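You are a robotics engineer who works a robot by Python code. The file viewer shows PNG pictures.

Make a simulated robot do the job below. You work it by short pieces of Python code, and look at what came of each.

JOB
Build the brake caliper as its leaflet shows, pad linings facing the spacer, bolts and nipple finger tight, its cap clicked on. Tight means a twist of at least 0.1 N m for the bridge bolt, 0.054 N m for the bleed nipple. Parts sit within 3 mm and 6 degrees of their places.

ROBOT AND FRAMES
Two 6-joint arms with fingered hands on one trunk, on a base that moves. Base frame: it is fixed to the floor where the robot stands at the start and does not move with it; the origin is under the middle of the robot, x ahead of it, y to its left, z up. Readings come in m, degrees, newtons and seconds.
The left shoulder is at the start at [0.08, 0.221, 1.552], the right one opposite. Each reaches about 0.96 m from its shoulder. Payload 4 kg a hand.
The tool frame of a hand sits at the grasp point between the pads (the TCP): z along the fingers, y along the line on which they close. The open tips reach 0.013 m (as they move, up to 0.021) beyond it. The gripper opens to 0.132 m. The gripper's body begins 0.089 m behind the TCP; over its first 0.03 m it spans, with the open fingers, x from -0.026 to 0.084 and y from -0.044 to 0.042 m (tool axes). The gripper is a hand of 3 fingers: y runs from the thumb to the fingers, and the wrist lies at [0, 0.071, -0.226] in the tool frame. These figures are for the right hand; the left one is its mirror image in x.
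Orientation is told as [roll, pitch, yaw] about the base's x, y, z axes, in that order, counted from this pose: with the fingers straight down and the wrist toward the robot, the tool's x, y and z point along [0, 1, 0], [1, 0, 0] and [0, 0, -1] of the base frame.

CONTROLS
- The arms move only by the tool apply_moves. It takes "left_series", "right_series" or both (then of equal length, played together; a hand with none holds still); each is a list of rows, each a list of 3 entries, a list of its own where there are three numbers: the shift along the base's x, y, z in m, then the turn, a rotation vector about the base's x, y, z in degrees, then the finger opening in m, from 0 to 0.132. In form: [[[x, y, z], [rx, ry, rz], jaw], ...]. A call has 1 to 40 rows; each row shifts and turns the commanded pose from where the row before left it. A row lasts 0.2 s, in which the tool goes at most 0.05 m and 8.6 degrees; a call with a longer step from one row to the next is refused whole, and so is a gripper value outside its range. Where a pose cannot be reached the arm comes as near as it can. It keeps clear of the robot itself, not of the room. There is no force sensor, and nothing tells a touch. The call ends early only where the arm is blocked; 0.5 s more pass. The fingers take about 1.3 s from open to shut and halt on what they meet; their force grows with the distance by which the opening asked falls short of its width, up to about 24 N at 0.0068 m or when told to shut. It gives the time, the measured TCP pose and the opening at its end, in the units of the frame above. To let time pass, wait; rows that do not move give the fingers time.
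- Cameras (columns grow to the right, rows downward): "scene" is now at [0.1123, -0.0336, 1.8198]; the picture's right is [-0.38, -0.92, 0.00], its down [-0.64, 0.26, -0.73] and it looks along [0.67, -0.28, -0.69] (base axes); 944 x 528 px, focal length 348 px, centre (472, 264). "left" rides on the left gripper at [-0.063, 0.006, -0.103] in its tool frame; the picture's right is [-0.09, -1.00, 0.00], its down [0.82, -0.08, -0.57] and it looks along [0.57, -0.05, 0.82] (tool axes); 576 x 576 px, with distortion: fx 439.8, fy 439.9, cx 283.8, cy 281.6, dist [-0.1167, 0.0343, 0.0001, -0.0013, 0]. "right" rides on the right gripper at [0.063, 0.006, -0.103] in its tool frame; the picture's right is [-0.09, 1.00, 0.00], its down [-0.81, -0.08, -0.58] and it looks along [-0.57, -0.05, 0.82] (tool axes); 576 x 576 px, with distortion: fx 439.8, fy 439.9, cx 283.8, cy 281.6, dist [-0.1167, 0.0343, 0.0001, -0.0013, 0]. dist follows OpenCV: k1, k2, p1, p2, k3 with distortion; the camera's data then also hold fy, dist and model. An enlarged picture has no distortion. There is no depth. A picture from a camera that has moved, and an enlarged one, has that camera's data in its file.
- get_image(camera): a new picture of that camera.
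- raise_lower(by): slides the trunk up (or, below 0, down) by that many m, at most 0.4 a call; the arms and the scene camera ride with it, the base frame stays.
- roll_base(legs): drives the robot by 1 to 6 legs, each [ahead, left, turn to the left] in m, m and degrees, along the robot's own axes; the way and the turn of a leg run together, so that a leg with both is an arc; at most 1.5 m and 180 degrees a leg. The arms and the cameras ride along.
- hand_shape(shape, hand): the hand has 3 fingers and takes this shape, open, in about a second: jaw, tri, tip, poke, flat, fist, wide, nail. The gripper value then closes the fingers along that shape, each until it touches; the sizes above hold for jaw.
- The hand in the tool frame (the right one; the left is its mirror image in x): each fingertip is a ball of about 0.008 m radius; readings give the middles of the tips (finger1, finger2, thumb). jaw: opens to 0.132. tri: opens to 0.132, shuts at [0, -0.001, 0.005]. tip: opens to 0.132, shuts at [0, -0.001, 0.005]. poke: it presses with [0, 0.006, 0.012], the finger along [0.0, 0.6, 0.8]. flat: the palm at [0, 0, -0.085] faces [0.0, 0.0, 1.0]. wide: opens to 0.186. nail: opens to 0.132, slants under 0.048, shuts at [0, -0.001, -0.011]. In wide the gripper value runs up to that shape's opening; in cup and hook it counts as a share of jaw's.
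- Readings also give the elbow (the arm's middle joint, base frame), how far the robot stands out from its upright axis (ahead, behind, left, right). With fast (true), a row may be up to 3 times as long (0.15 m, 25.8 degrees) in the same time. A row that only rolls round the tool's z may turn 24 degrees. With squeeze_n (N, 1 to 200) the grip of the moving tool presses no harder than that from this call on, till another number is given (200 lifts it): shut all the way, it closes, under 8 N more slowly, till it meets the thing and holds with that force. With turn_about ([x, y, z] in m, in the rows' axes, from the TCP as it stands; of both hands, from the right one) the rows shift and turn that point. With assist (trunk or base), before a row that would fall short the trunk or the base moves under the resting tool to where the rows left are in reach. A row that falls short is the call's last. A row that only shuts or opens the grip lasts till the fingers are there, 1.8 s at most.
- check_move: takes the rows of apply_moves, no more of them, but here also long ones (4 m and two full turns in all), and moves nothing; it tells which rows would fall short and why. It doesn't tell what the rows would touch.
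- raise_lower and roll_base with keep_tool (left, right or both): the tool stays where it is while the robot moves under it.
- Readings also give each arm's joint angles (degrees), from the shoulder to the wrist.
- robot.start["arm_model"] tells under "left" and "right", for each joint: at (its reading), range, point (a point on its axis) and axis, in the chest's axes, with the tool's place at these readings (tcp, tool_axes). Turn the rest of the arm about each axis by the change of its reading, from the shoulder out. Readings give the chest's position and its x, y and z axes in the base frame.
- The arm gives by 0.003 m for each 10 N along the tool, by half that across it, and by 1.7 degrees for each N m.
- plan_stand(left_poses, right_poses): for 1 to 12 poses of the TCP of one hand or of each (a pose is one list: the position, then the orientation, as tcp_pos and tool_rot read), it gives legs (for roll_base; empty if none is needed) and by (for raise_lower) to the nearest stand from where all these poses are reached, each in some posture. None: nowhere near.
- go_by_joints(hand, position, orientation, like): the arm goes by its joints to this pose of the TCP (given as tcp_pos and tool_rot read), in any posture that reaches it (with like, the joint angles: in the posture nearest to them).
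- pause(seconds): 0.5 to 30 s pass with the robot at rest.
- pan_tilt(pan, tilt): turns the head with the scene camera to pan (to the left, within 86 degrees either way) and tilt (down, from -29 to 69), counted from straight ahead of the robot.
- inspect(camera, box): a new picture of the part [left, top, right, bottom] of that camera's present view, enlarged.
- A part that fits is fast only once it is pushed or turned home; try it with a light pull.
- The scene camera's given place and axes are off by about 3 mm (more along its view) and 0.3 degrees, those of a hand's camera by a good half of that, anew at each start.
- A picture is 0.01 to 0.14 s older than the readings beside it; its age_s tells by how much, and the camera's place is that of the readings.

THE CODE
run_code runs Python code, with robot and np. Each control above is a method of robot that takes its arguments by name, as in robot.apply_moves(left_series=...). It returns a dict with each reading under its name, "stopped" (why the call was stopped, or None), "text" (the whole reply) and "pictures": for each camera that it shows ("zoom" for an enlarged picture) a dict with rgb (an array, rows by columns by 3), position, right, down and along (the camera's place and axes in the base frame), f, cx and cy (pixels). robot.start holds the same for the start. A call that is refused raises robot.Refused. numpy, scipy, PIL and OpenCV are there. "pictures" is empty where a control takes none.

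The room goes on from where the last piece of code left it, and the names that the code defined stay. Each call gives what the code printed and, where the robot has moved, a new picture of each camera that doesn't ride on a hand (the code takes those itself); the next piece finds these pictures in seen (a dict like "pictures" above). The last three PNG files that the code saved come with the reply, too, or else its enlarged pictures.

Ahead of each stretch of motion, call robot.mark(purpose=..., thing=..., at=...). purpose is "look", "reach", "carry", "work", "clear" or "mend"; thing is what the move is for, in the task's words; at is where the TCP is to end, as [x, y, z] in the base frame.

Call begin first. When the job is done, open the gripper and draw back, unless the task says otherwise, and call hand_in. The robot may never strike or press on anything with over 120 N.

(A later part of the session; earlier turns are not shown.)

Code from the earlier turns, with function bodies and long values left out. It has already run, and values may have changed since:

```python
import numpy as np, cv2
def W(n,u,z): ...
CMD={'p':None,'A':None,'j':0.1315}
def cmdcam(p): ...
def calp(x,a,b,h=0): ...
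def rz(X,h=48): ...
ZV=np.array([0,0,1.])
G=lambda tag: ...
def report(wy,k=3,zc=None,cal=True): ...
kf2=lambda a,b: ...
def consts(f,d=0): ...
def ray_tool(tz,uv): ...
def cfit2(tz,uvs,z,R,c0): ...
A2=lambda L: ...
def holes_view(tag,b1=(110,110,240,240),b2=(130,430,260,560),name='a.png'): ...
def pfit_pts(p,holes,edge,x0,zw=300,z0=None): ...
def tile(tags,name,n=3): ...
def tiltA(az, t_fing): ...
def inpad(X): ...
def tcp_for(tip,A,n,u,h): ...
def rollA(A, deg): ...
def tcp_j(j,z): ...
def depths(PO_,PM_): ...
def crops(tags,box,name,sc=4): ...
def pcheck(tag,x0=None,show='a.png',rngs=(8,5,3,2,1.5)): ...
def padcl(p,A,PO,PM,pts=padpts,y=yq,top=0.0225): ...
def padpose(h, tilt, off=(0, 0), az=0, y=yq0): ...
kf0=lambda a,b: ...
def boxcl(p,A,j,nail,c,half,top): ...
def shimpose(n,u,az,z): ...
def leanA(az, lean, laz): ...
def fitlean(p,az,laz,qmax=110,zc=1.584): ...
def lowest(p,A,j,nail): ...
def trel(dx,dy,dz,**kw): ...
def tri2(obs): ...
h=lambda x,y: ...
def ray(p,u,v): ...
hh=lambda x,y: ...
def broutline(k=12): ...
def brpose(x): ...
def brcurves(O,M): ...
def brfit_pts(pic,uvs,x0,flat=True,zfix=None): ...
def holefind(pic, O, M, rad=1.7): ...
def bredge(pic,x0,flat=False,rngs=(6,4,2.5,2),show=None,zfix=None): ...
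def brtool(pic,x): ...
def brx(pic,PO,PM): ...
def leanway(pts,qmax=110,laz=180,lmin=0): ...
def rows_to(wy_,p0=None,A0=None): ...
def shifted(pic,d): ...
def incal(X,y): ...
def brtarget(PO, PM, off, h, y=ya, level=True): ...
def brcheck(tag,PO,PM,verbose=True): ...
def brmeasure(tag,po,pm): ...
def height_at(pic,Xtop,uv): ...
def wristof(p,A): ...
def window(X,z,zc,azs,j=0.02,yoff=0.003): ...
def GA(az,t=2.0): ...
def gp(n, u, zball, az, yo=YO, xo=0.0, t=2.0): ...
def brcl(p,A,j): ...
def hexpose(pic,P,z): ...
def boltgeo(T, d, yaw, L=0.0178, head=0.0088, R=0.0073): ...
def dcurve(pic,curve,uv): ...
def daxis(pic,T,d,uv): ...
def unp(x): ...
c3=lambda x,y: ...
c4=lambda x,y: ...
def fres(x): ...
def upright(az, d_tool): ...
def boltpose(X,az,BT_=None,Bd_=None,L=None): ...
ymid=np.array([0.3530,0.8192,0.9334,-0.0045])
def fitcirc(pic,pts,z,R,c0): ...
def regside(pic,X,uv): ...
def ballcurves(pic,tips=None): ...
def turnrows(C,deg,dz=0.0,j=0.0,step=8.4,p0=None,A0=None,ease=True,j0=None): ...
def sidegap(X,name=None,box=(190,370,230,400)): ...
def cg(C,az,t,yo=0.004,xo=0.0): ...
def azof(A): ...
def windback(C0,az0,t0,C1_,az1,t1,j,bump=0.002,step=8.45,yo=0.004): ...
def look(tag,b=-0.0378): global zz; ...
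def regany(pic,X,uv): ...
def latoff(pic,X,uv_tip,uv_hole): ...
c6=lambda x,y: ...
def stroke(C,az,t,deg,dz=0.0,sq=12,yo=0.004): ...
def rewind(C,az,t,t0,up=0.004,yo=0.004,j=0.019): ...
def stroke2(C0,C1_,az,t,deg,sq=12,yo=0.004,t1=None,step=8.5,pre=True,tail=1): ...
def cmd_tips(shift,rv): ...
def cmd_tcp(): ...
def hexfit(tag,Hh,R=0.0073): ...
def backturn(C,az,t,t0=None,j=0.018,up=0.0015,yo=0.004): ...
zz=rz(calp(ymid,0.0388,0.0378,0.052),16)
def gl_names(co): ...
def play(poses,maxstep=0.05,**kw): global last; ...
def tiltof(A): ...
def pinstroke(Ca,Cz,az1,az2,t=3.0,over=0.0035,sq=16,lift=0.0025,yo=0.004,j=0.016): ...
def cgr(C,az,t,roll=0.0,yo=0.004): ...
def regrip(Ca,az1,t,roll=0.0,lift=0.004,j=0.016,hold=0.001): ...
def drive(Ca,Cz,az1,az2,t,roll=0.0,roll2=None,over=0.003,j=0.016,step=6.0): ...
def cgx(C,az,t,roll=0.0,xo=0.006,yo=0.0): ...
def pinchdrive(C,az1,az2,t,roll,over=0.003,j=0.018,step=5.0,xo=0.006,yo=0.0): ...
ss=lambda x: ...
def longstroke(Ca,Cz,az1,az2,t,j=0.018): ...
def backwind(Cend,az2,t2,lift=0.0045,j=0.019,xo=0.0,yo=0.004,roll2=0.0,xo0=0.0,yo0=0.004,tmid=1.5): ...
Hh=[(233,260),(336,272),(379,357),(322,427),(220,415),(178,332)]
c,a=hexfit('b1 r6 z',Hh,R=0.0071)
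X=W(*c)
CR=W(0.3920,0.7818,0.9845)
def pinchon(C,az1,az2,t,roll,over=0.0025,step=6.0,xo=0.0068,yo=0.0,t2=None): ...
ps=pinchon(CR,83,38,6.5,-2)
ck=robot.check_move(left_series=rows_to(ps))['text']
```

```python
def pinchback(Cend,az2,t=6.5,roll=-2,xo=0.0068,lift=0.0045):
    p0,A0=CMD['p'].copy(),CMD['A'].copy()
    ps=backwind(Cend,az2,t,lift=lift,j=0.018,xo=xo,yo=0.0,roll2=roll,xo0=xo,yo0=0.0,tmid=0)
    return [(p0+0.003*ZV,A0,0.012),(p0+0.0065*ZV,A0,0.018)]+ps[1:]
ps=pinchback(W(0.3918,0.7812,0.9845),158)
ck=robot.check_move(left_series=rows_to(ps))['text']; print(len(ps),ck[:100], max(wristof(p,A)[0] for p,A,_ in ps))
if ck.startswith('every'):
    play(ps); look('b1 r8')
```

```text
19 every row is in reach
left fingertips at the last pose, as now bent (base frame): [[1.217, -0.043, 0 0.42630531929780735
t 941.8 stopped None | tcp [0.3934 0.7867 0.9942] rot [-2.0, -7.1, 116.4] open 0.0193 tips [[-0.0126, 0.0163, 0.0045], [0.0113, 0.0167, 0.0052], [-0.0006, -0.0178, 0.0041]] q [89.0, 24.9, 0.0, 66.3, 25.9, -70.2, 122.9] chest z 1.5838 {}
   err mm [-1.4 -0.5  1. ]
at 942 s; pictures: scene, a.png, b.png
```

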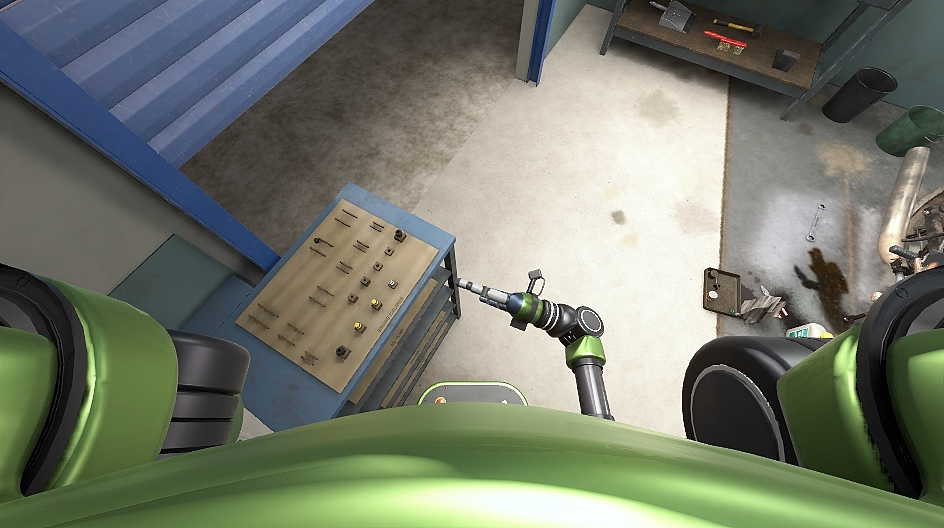

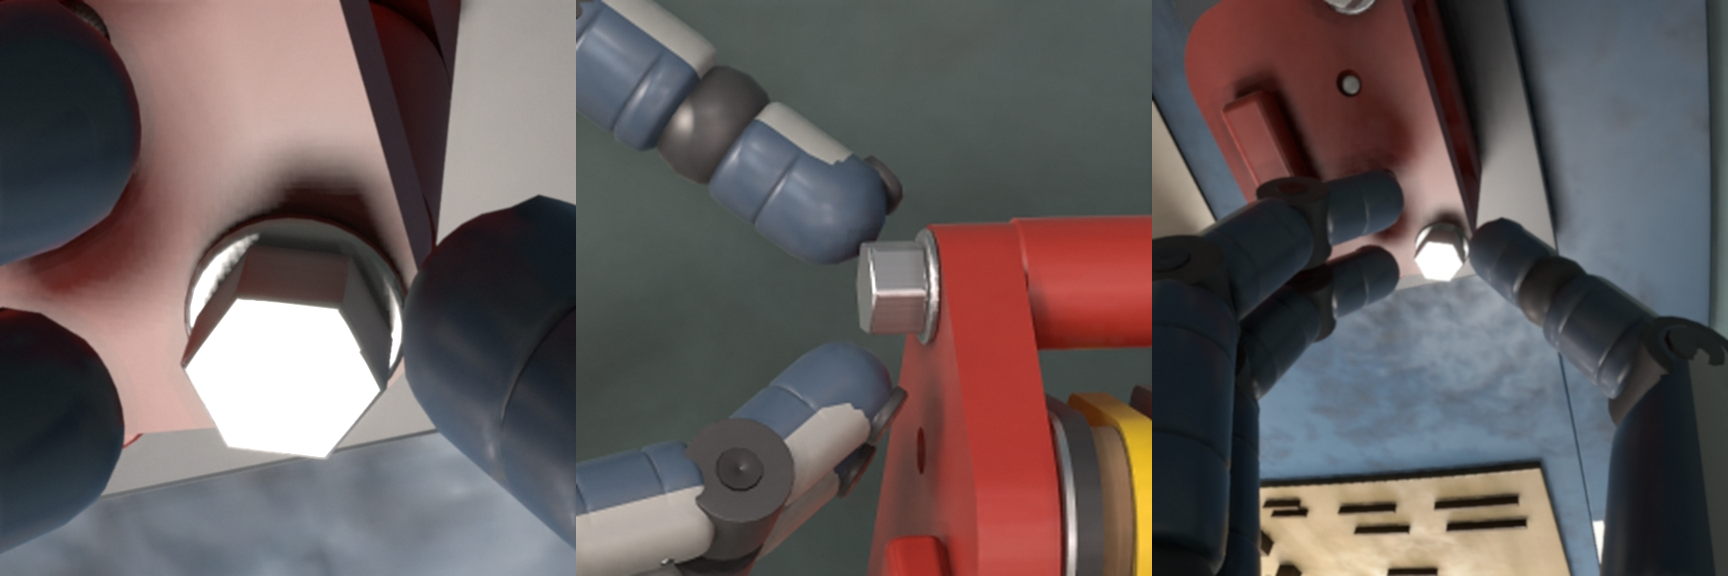

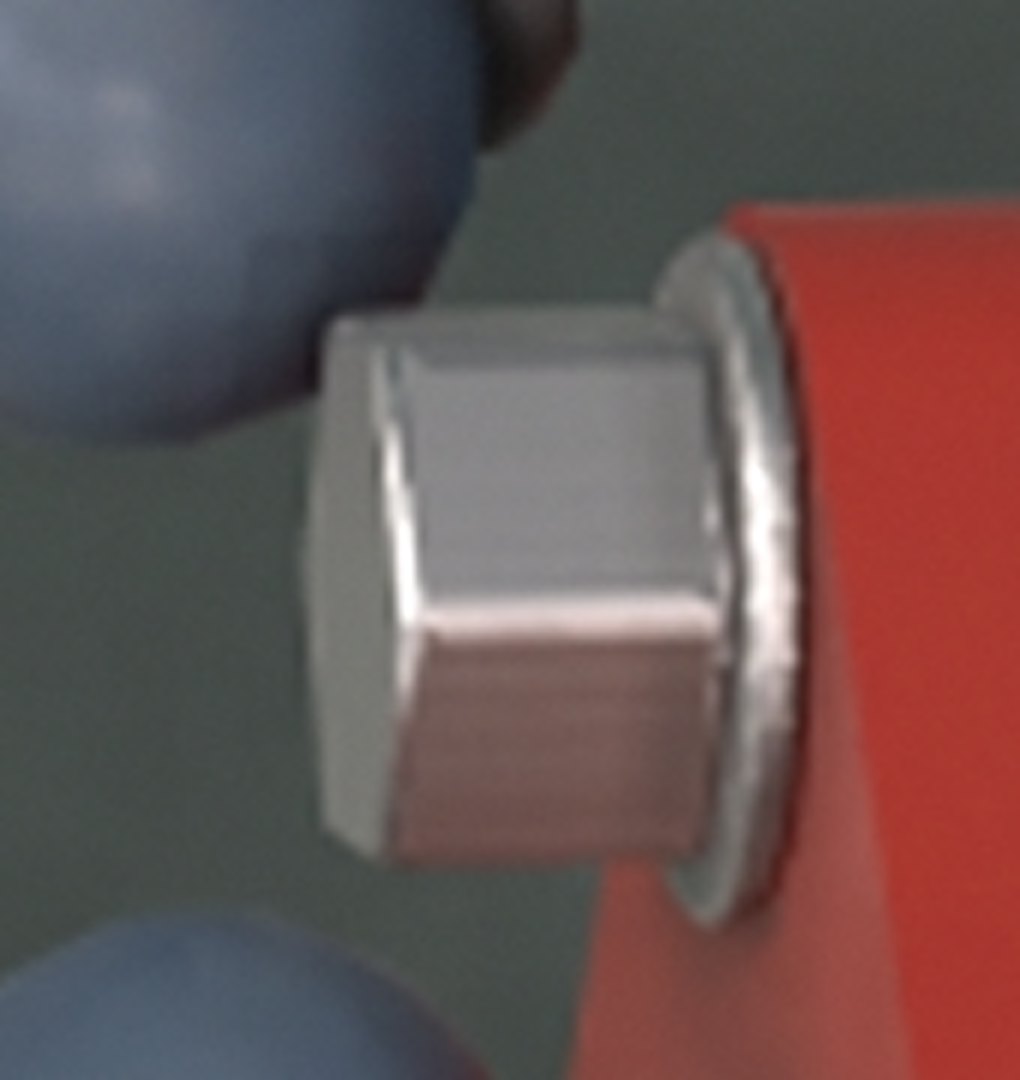

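```python
Hh=[(238,298),(337,305),(382,389),(326,458),(227,447),(184,367)]
c,a=hexfit('b1 r8 z',Hh,R=0.0071); print(c,a,'aligned',(a+30)%60+180)
c2=hexpose(cmdcam(G('b1 r8 z')),Hh,0.9875)[0]; print(c2)
X=W(*c); print('in tool (cmd)',np.round(CMD['A'].T@(X-CMD['p'])*1000,1))
```

```text
[0.3907 0.7808 0.9888] -20.817188132365736 aligned 189.18281186763426
[0.3903 0.7801 0.9875]
in tool (cmd) [7.6 0.9 4.3]
at 942 s; pictures: none, as the robot has not moved
```

```python
def pinchdrive2(Ca,Cz,az1,az2,t,roll,over=0.0025,j=0.018,step=6.0,xo=0.0068,yo=0.0):
    ps=[cgx(Ca+z*ZV,az1,t,roll,xo,yo)+(j,) for z in (0.0005,-over)]+[cgx(Ca-over*ZV,az1,t,roll,xo,yo)+(0.0,)]*2
    m=int(np.ceil((az1-az2)/step))+1; w=np.ones(m); w[0]=w[-1]=0.5
    for u_ in np.cumsum(w)/w.sum(): ps.append(cgx(Ca+(Cz-Ca)*min(1,2*u_)-over*ZV,az1+(az2-az1)*u_,t,roll,xo,yo)+(0.0,))
    return ps+[ps[-1]]
ps=pinchdrive2(W(0.3911,0.7811,0.9843),CR,160,88,6.5,-2)
ck=robot.check_move(left_series=rows_to(ps))['text']; print(len(ps),ck[:100], max(wristof(p,A)[0] for p,A,_ in ps))
if ck.startswith('every'):
    play(ps,squeeze_n=24); look('b1 t9')
```

```text
18 every row is in reach
left fingertips at the last pose, as now bent (base frame): [[1.223, -0.046, 0 0.392322606356089
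t 946.4 stopped None | tcp [0.3998 0.7815 0.9895] rot [-2.3, -7.0, 46.6] open 0.0056 tips [[-0.0115, -0.0069, 0.0002], [0.0129, 0.0093, 0.0046], [-0.0002, -0.0121, 0.0025]] q [89.4, 35.3, 0.0, 48.1, 28.9, -99.5, 57.6] chest z 1.5838 {}
   err mm [1.1 0.4 3.3]
at 946 s; pictures: scene, a.png, b.png
```

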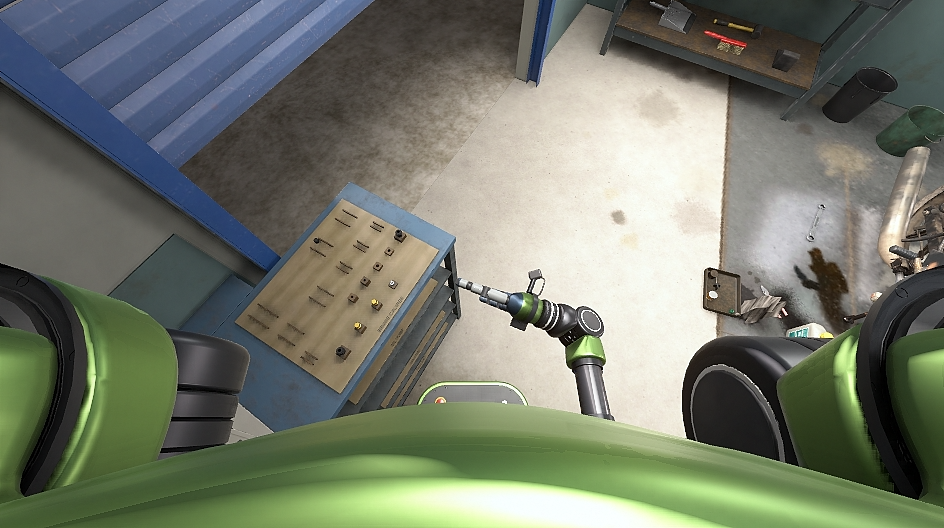

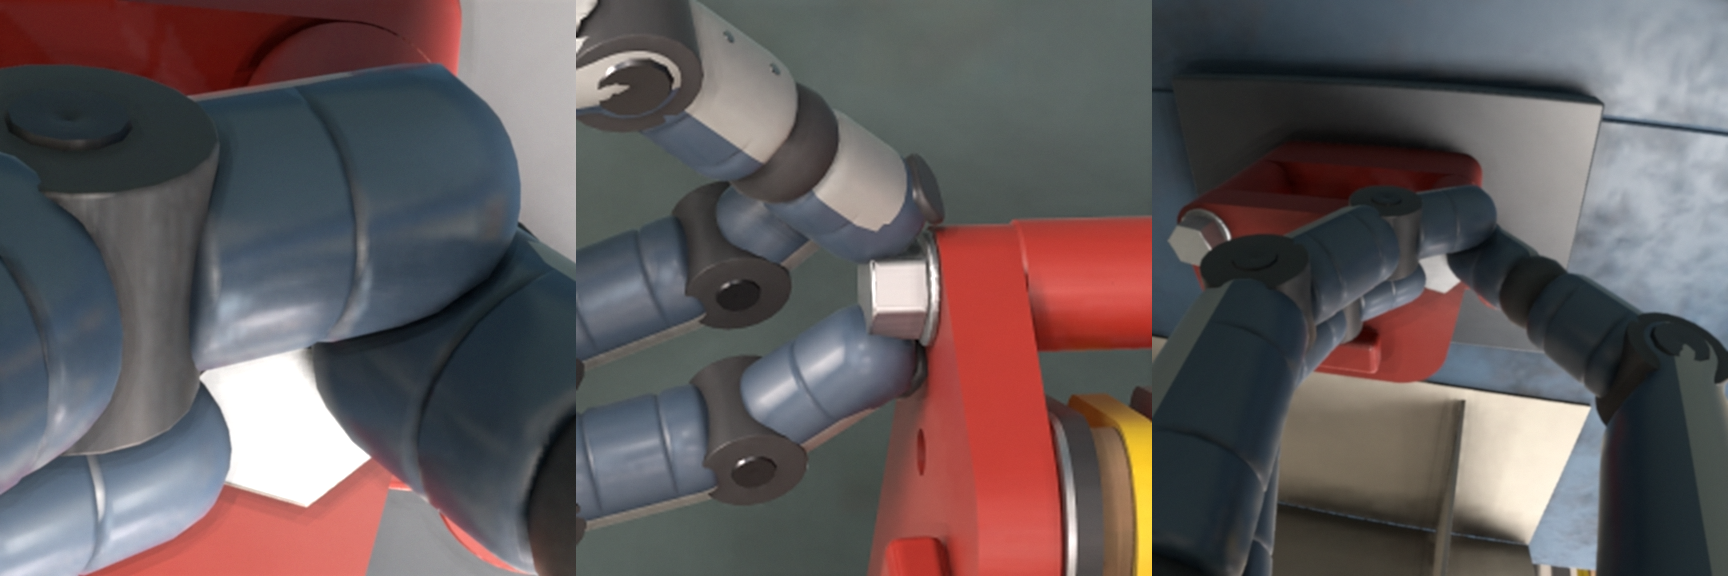

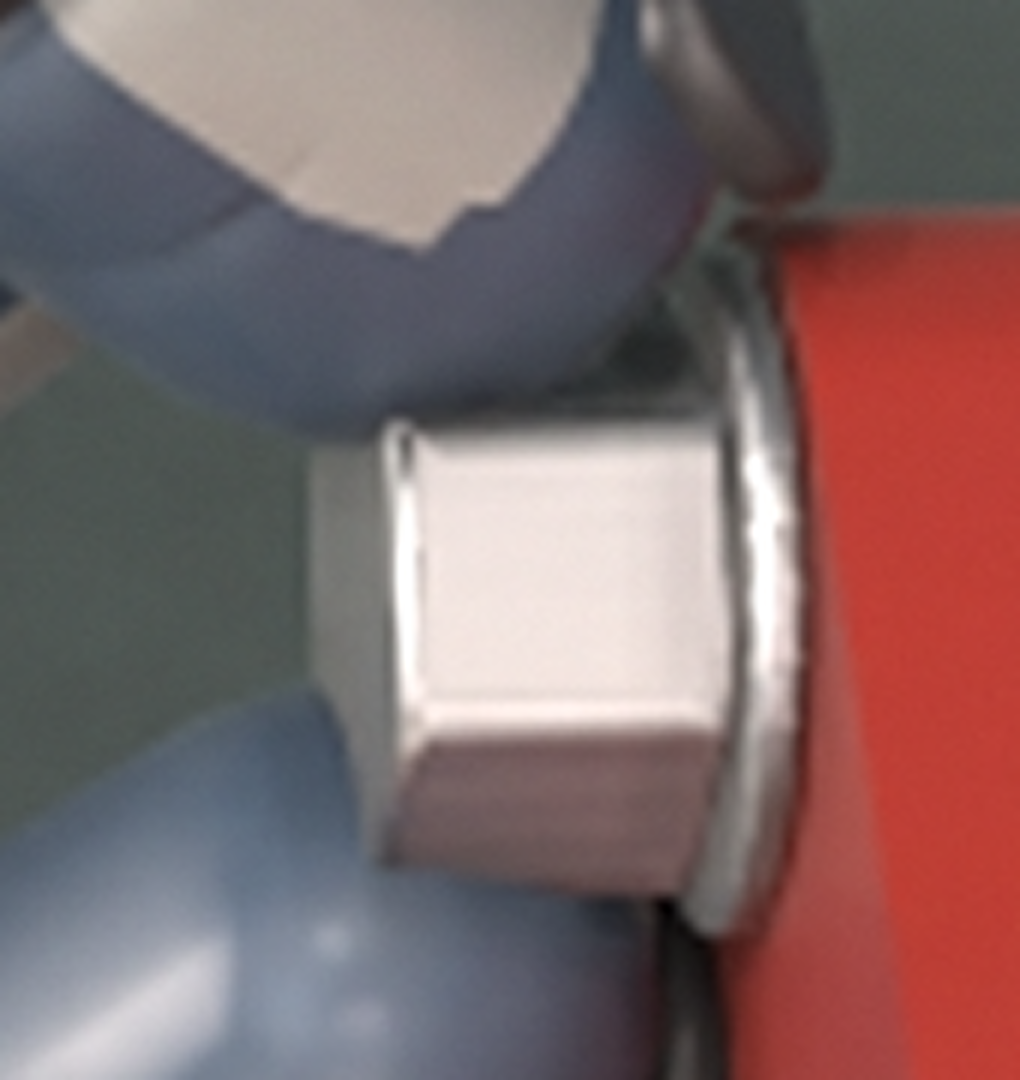

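```python
SIDE={'t9':zz}
ps=pinchon(CR,88,58,6.5,-2)
ck=robot.check_move(left_series=rows_to(ps))['text']; print(len(ps),ck[:20], max(wristof(p,A)[0] for p,A,_ in ps))
if ck.startswith('every'):
    play(ps,squeeze_n=24); look('b1 t10'); SIDE['t10']=zz
```

```text
7 every row is in reac 0.4145352427997051
t 948.4 stopped None | tcp [0.397  0.7775 0.9881] rot [-2.0, -6.9, 17.1] open 0.0058 tips [[-0.0115, -0.0069, 0.0002], [0.0129, 0.0093, 0.0046], [-0.0002, -0.0121, 0.0025]] q [87.9, 39.9, 0.0, 39.9, 18.0, -107.8, 30.1] chest z 1.5827 {}
   err mm [-0.4 -0.4  1.9]
at 948 s; pictures: scene, a.png, b.png
```

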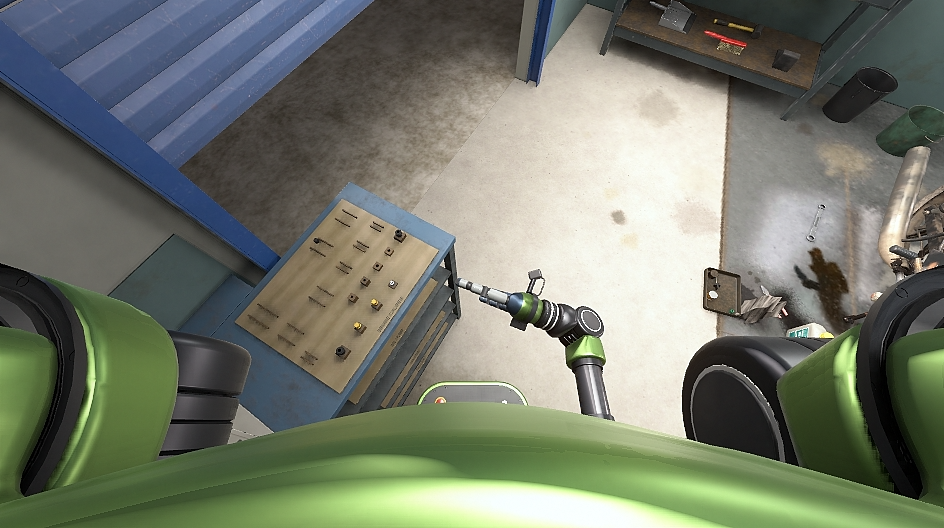

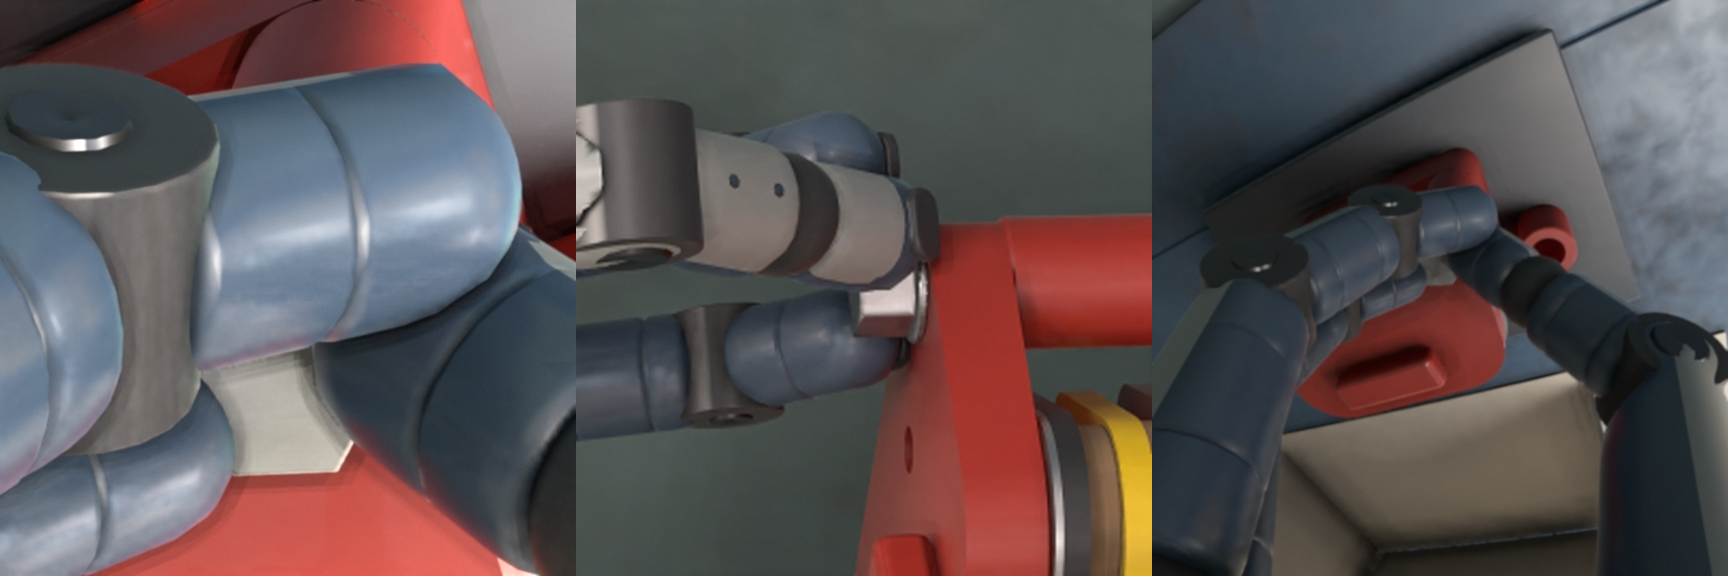

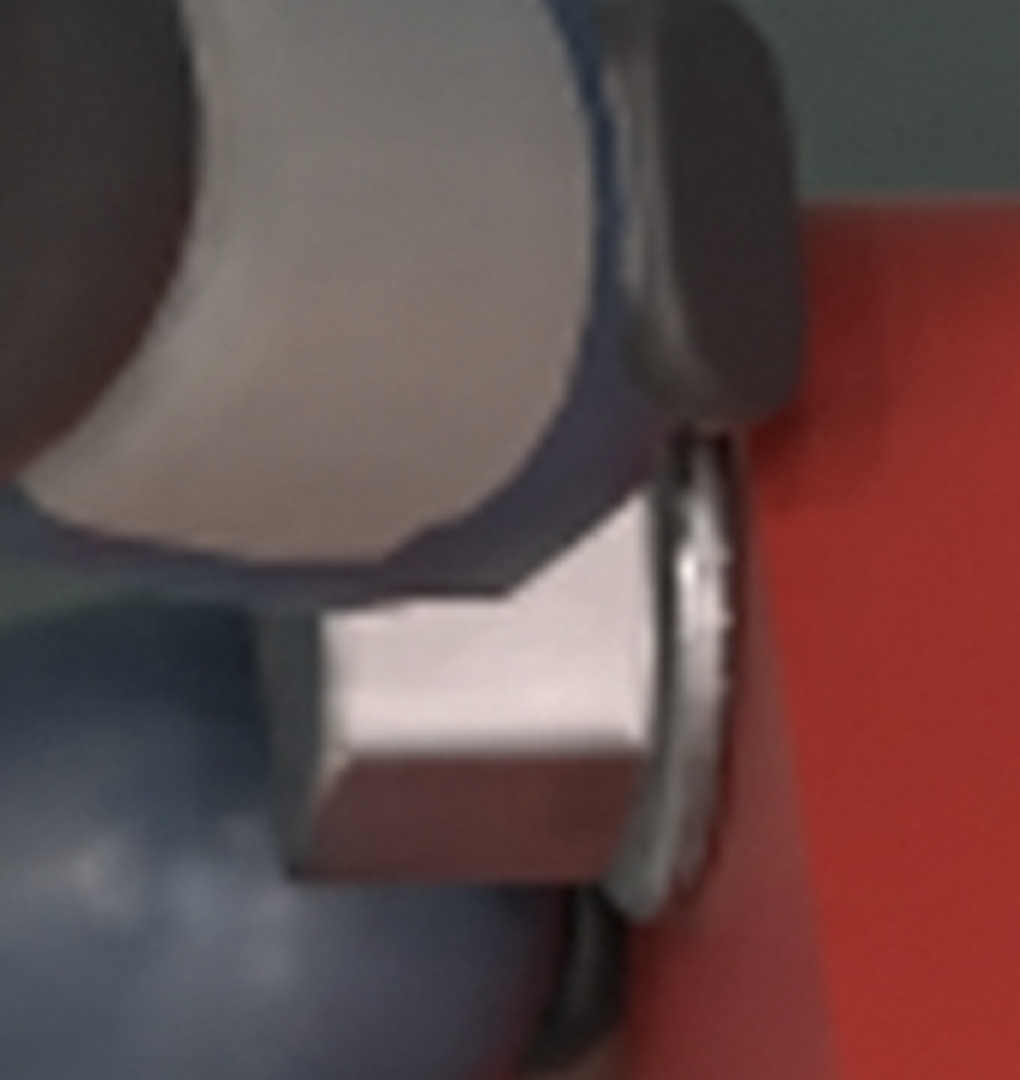

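```python
ps=pinchon(CR,58,38,6.5,-2,step=5)
ck=robot.check_move(left_series=rows_to(ps))['text']; print(len(ps),ck[:20], max(wristof(p,A)[0] for p,A,_ in ps))
if ck.startswith('every'):
    play(ps,squeeze_n=24); look('b1 t11'); SIDE['t11']=zz
```

```text
6 every row is in reac 0.42630531929780735
t 950.0 stopped None | tcp [0.3968 0.7751 0.988 ] rot [-2.4, -7.2, -2.7] open 0.005 tips [[-0.0115, -0.0069, 0.0002], [0.0125, 0.0104, 0.0051], [0.0003, -0.0132, 0.0022]] q [86.7, 41.1, 0.0, 37.8, 8.5, -110.7, 10.9] chest z 1.583 {}
   err mm [ 1.1 -1.1  1.8]
at 950 s; pictures: scene, a.png, b.png
```

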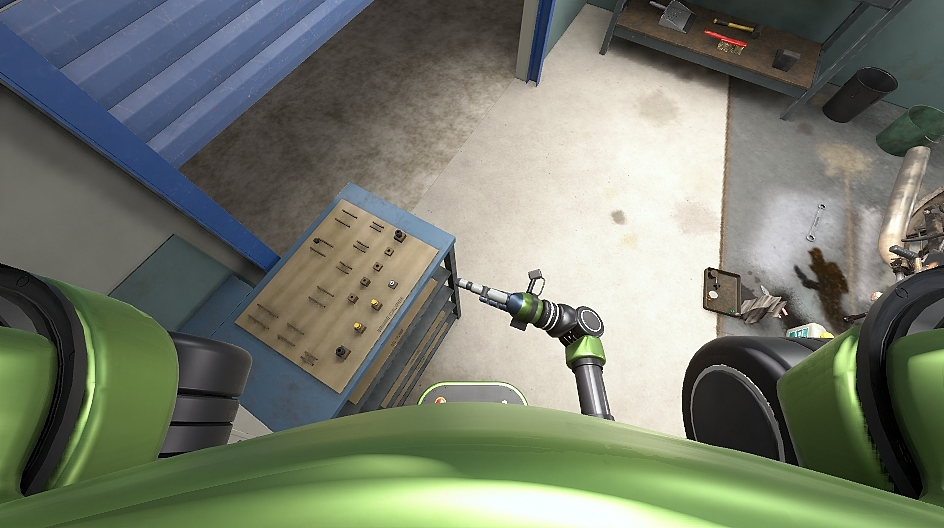

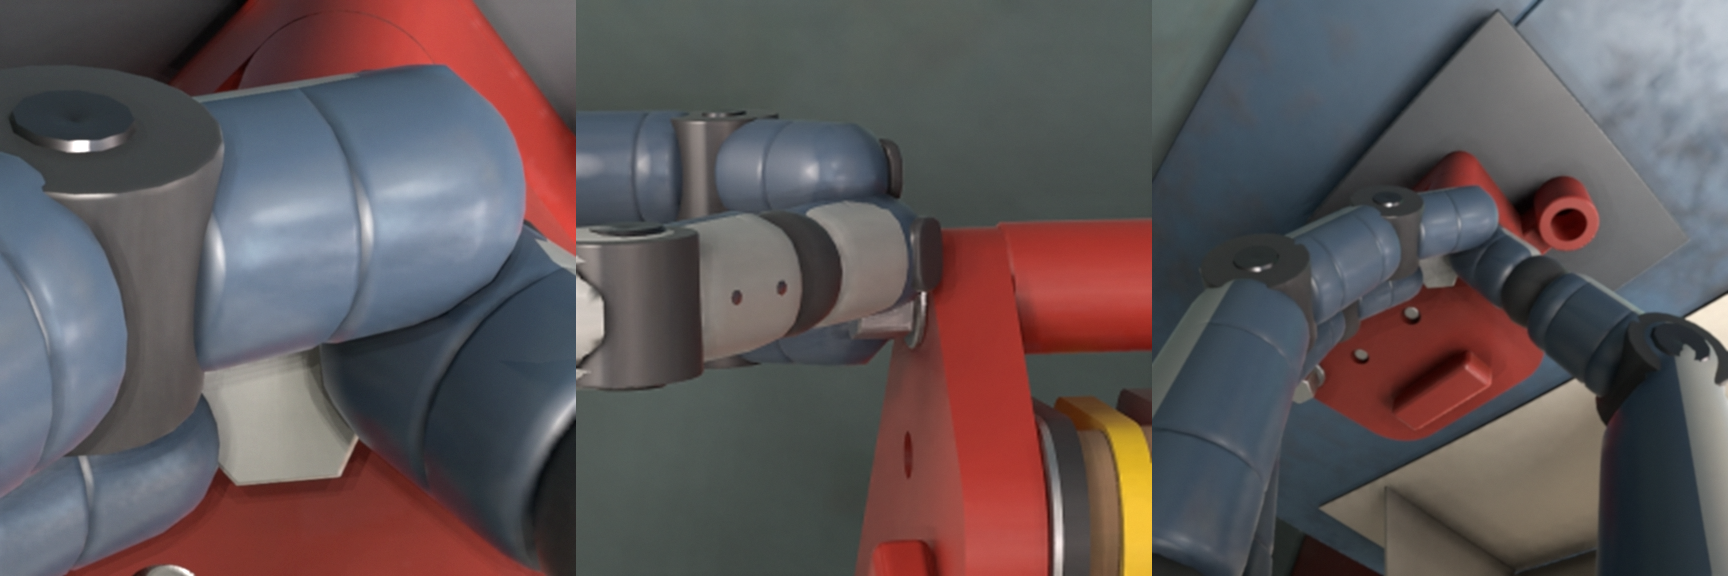

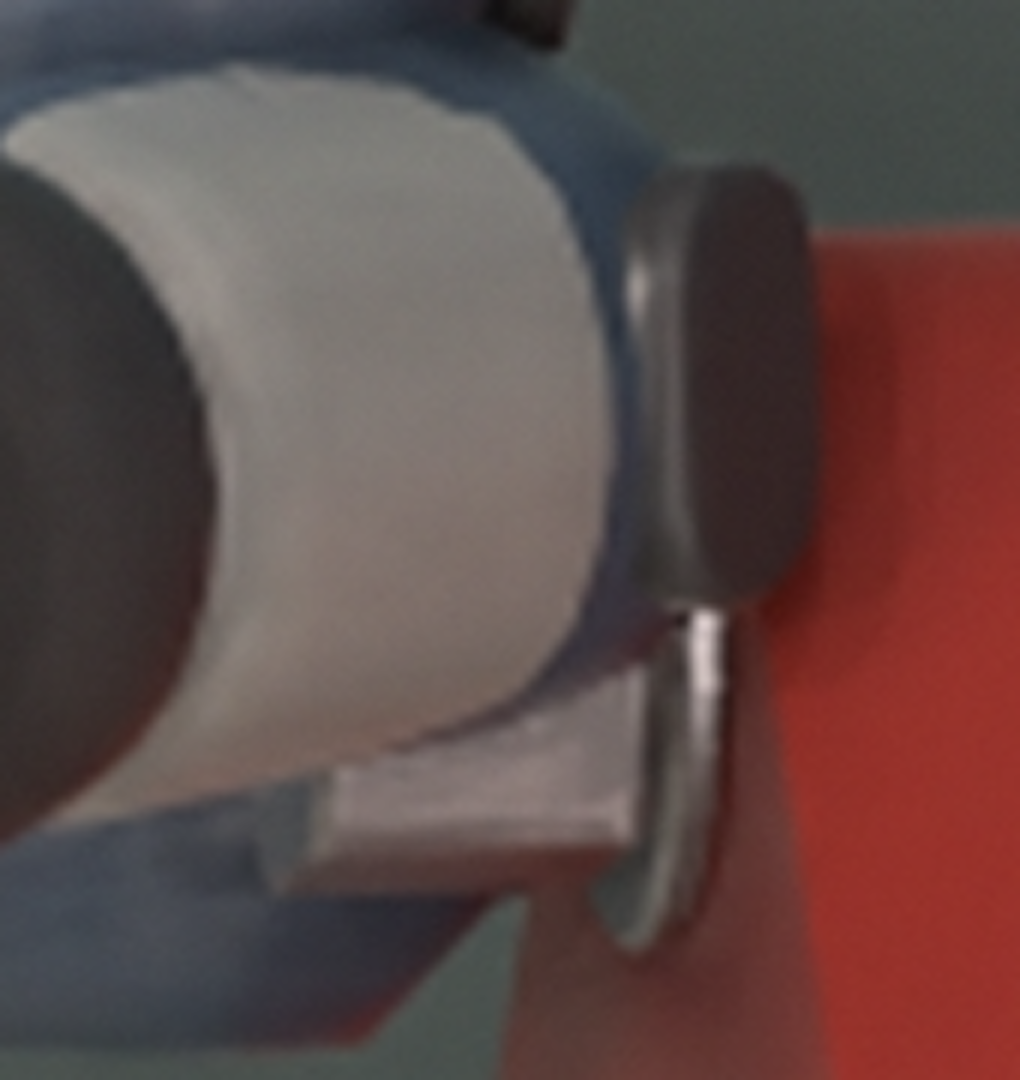

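```python
ps=pinchback(W(0.3918,0.7817,0.9845),110)
ck=robot.check_move(left_series=rows_to(ps))['text']; print(len(ps),ck[:100], max(wristof(p,A)[0] for p,A,_ in ps))
if ck.startswith('every'):
    play(ps); look('b1 r11'); SIDE['r11']=zz
```

```text
13 every row is in reach
left fingertips at the last pose, as now bent (base frame): [[1.212, -0.059, 0 0.42630531929780735
t 952.8 stopped None | tcp [0.3962 0.7832 0.9947] rot [-1.8, -7.3, 68.9] open 0.0175 tips [[-0.0116, 0.0168, 0.0051], [0.012, 0.0168, 0.0062], [-0.0002, -0.0185, 0.0035]] q [89.9, 31.3, 0.0, 55.8, 32.5, -91.7, 78.5] chest z 1.5827 {}
   err mm [-2.  -0.3  1.5]
at 953 s; pictures: scene, a.png, b.png
```

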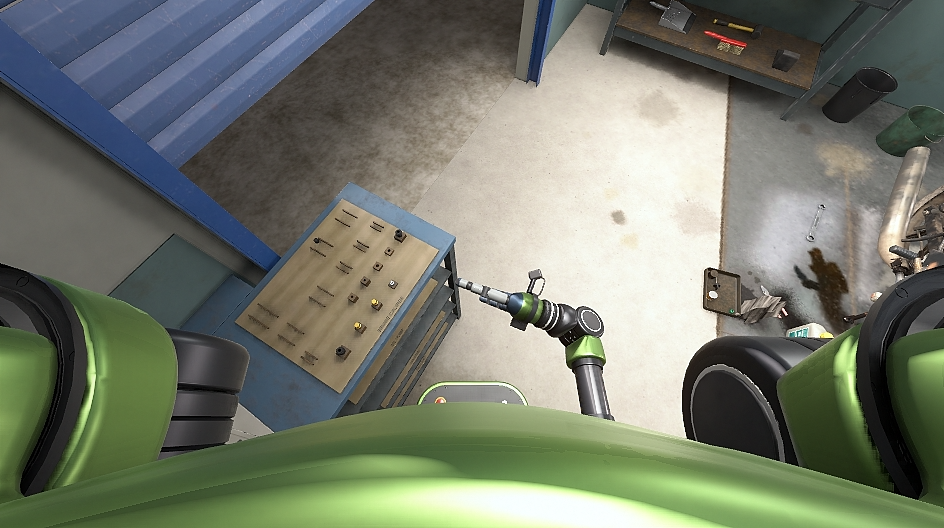

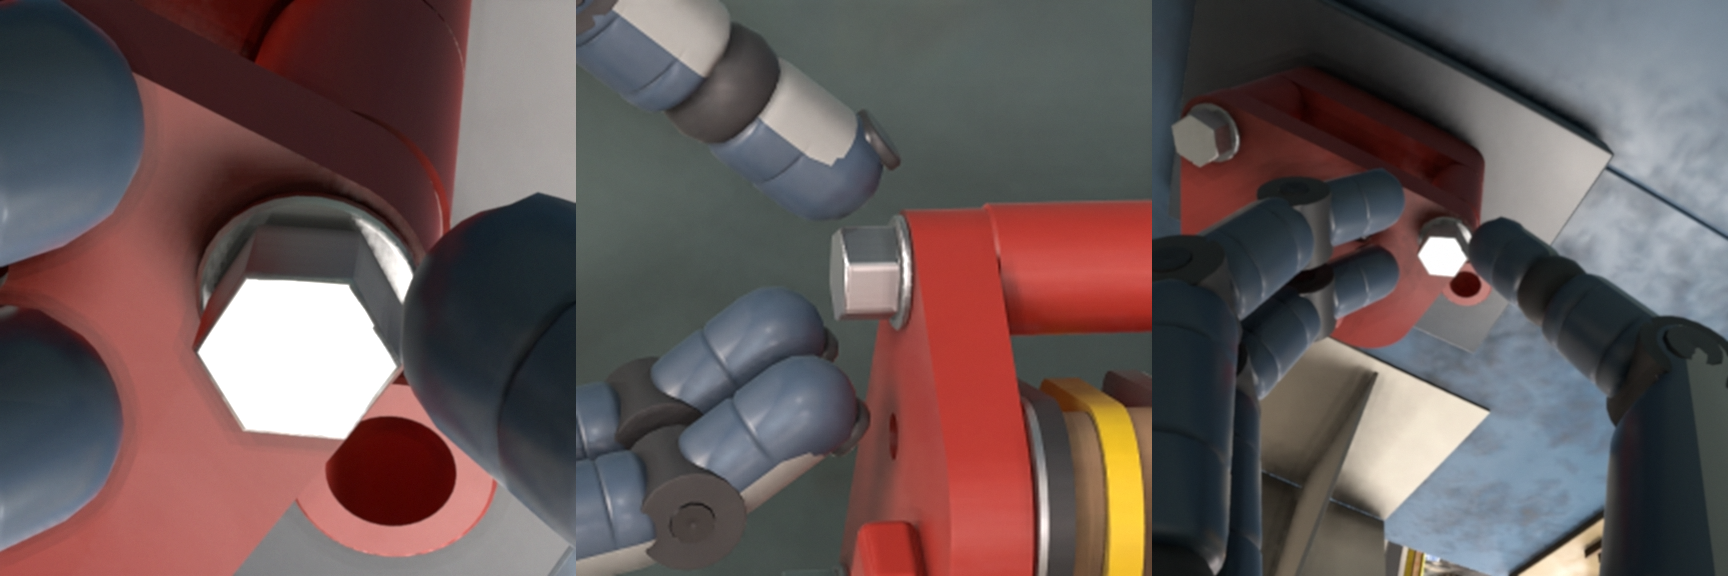

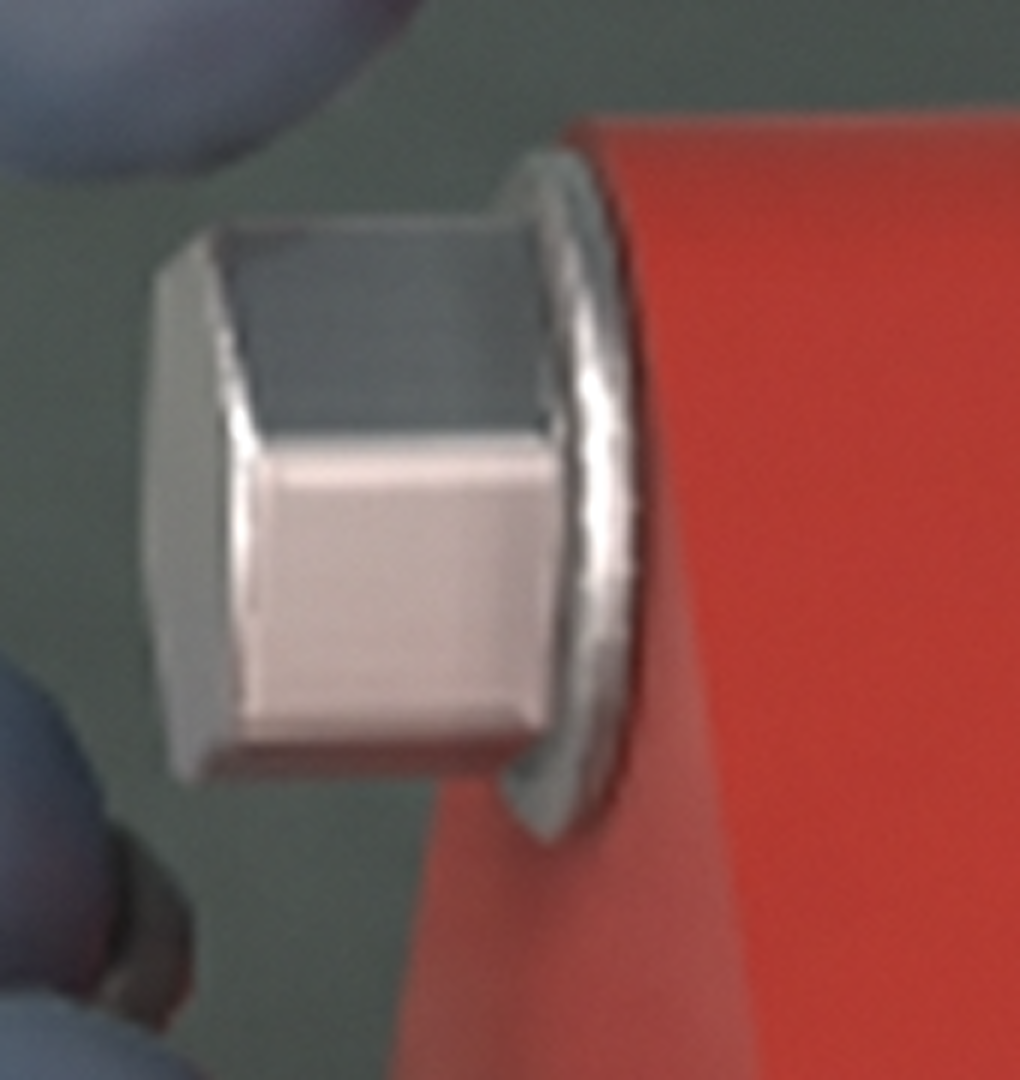

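```python
Hh=[(246,278),(348,282),(396,366),(343,438),(243,430),(197,350)]
c,a=hexfit('b1 r11 z',Hh,R=0.0071); print(c,a,'aligned',(a+30)%60+120)
c2=hexpose(cmdcam(G('b1 r11 z')),Hh,0.9875)[0]; print(c2)
X=W(*c); print('in tool (cmd)',np.round(CMD['A'].T@(X-CMD['p'])*1000,1))
```

```text
[0.3927 0.7815 0.9889] -6.0269426737186045 aligned 143.9730573262814
[0.3919 0.7813 0.9875]
in tool (cmd) [ 6.1 -0.5  4.1]
at 953 s; pictures: none, as the robot has not moved
```

```python
Cc=W(0.3917,0.7817,0.9843)
ps=[cgx(Cc+0.003*ZV,114,6.5,-2,0.0068,0)+(0.018,)]+pinchdrive2(Cc,Cc,116,76,6.5,-2,over=0.0018,step=5)
ck=robot.check_move(left_series=rows_to(ps))['text']; print(len(ps),ck[:20], max(wristof(p,A)[0] for p,A,_ in ps))
if ck.startswith('every'):
    play(ps,squeeze_n=24); look('b1 t12'); SIDE['t12']=zz
```

```text
15 every row is in reac 0.40127006256000075
t 957.5 stopped None | tcp [0.4005 0.7794 0.9903] rot [-2.2, -7.3, 34.8] open 0.0053 tips [[-0.0121, -0.0058, -0.0001], [0.0118, 0.0105, 0.0057], [-0.0003, -0.0101, 0.0025]] q [88.8, 37.1, 0.0, 45.3, 25.2, -103.5, 47.0] chest z 1.5833 {}
   err mm [ 2.4 -0.2  3.6]
at 957 s; pictures: scene, a.png, b.png
```

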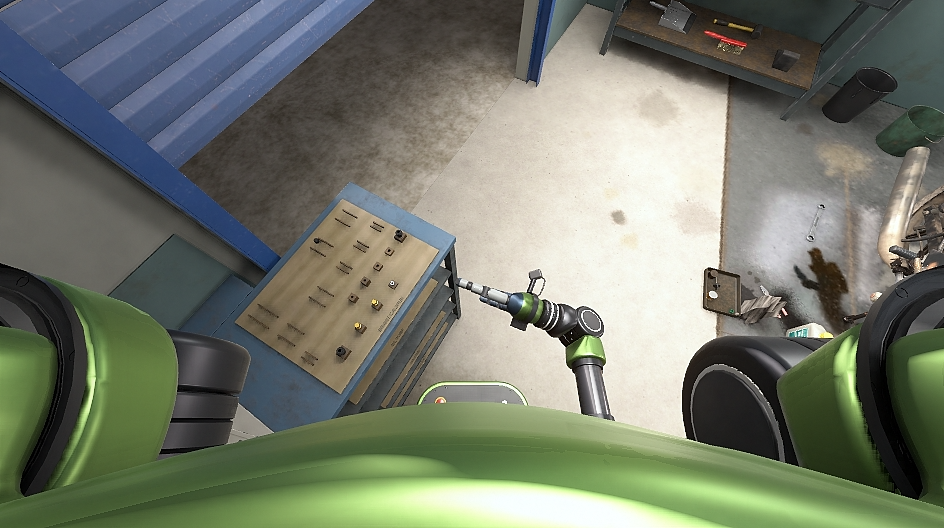

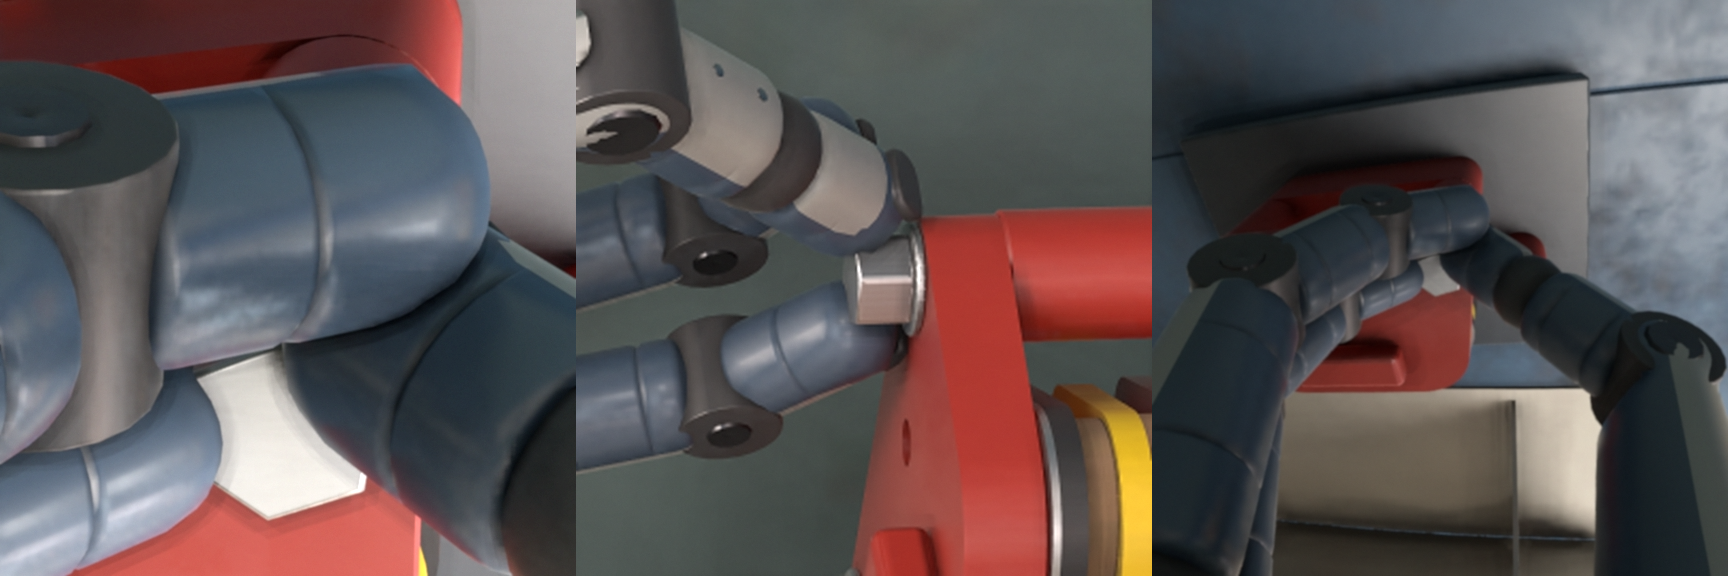

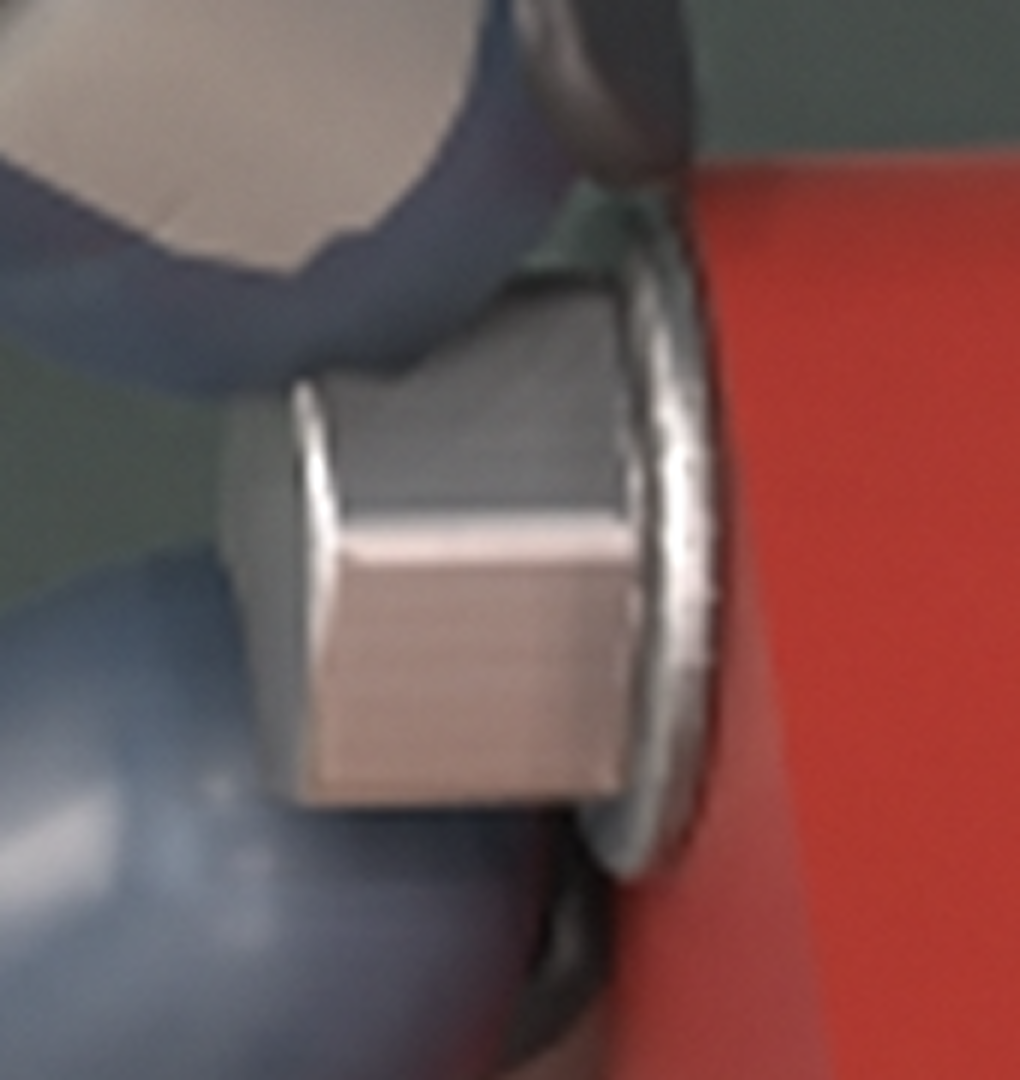

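```python
p0,A0=CMD['p'].copy(),CMD['A'].copy()
CL=W(0.3918,0.8570,0.9843)
ps=[(p0+0.004*ZV,A0,0.012),(p0+0.011*ZV,A0,0.019)]
Cn=p0+A0@np.array([0.0068,0,0.004])
pts=[(0.0,0.0,1.000),(0.06,0.1,1.004),(0.2,0.24,1.004),(0.38,0.4,1.004),(0.58,0.56,1.004),(0.77,0.7,1.004),(0.92,0.82,1.004),(0.99,0.92,1.002),(1,0.98,0.997),(1,1,0.992),(1,1,0.9892),(1,1,0.9892)]
for a_,b_,z_ in pts:
    Cc=Cn+(CL-Cn)*a_; Cc[2]=z_
    ps.append(cgx(Cc,76+(142-76)*b_,6.5,-2,0.0068,0)+(0.019,))
ps=[(p,A,j) for p,A,j in ps]
print([round(float(np.linalg.norm(r_[1])),1) for r_ in rows_to(ps)])
```

```text
[0.0, 0.0, 0.0, 6.6, 9.2, 10.6, 10.6, 9.2, 7.9, 6.6, 4.0, 1.3, 0.0, 0.0]
at 957 s; pictures: none, as the robot has not moved
```

```python
ps=[(p0+0.004*ZV,A0,0.012),(p0+0.011*ZV,A0,0.019)]
for (a_,_,z_),b_ in zip(pts,[0.05,0.16,0.28,0.4,0.52,0.64,0.76,0.87,0.96,1,1,1]):
    Cc=Cn+(CL-Cn)*a_; Cc[2]=z_
    ps.append(cgx(Cc,76+(142-76)*b_,6.5,-2,0.0068,0)+(0.019,))
ck=robot.check_move(left_series=rows_to(ps))['text']; print(len(ps),ck[:200], max(wristof(p,A)[0] for p,A,_ in ps))
report(ps[::2],1,cal=False); report([cgx(CL,a_,6.5,-2,0.0068,0)+(0,) for a_ in (142,122,102)],1,cal=False)
```

```text
14 every row is in reach
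left fingertips at the last pose, as now bent (base frame): [[1.265, 0.01, 0.994], [1.239, 0.021, 0.989], [1.255, 0.003, 0.991]] 0.40127006256000075
q6 [104, 105, 100, 92, 84, 77, 74]
D [689, 680, 676, 679, 681, 679, 682]
fore [64, 65, 63, 65, 66, 59, 55]
q6 [73, 82, 89]
D [684, 697, 710]
fore [54, 66, 83]
at 957 s; pictures: scene
```

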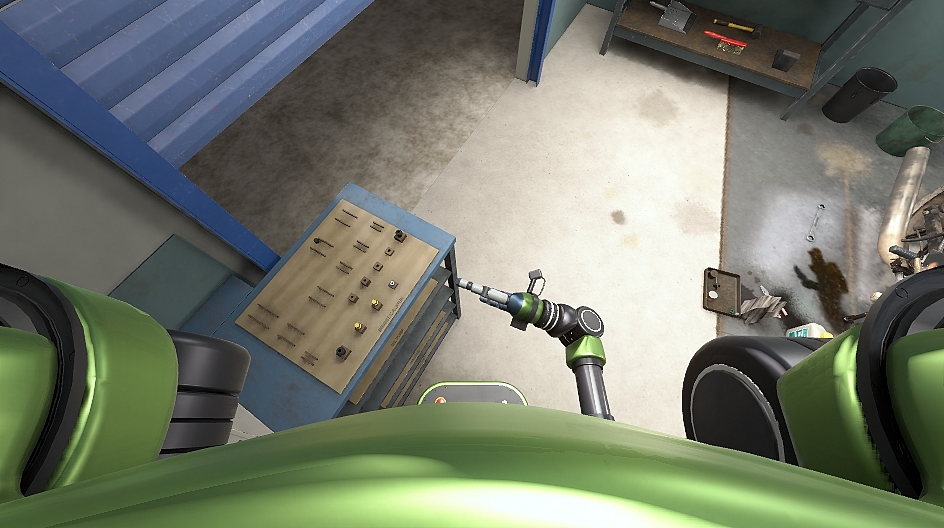

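```python
robot.mark(purpose='reach',thing='bridge bolt',at=[float(x) for x in ps[-1][0]])
play(ps); look('b2 r19',b=0.0378); SIDE['L r19']=zz; SIDE['R done']=rz(calp(ymid,0.0388,-0.0378,0.052),16)
```

```text
t 960.5 stopped None | tcp [0.3958 0.8613 0.9935] rot [-1.9, -7.0, 100.7] open 0.0196 tips [[-0.0117, 0.0169, 0.0051], [0.0119, 0.0184, 0.0052], [0.0005, -0.0185, 0.004]] q [96.1, 35.3, 0.0, 49.0, 32.3, -75.4, 98.6] chest z 1.5826 {}
   err mm [-0.5 -0.6  0.1]
at 960 s; pictures: scene, a.png, b.png
```

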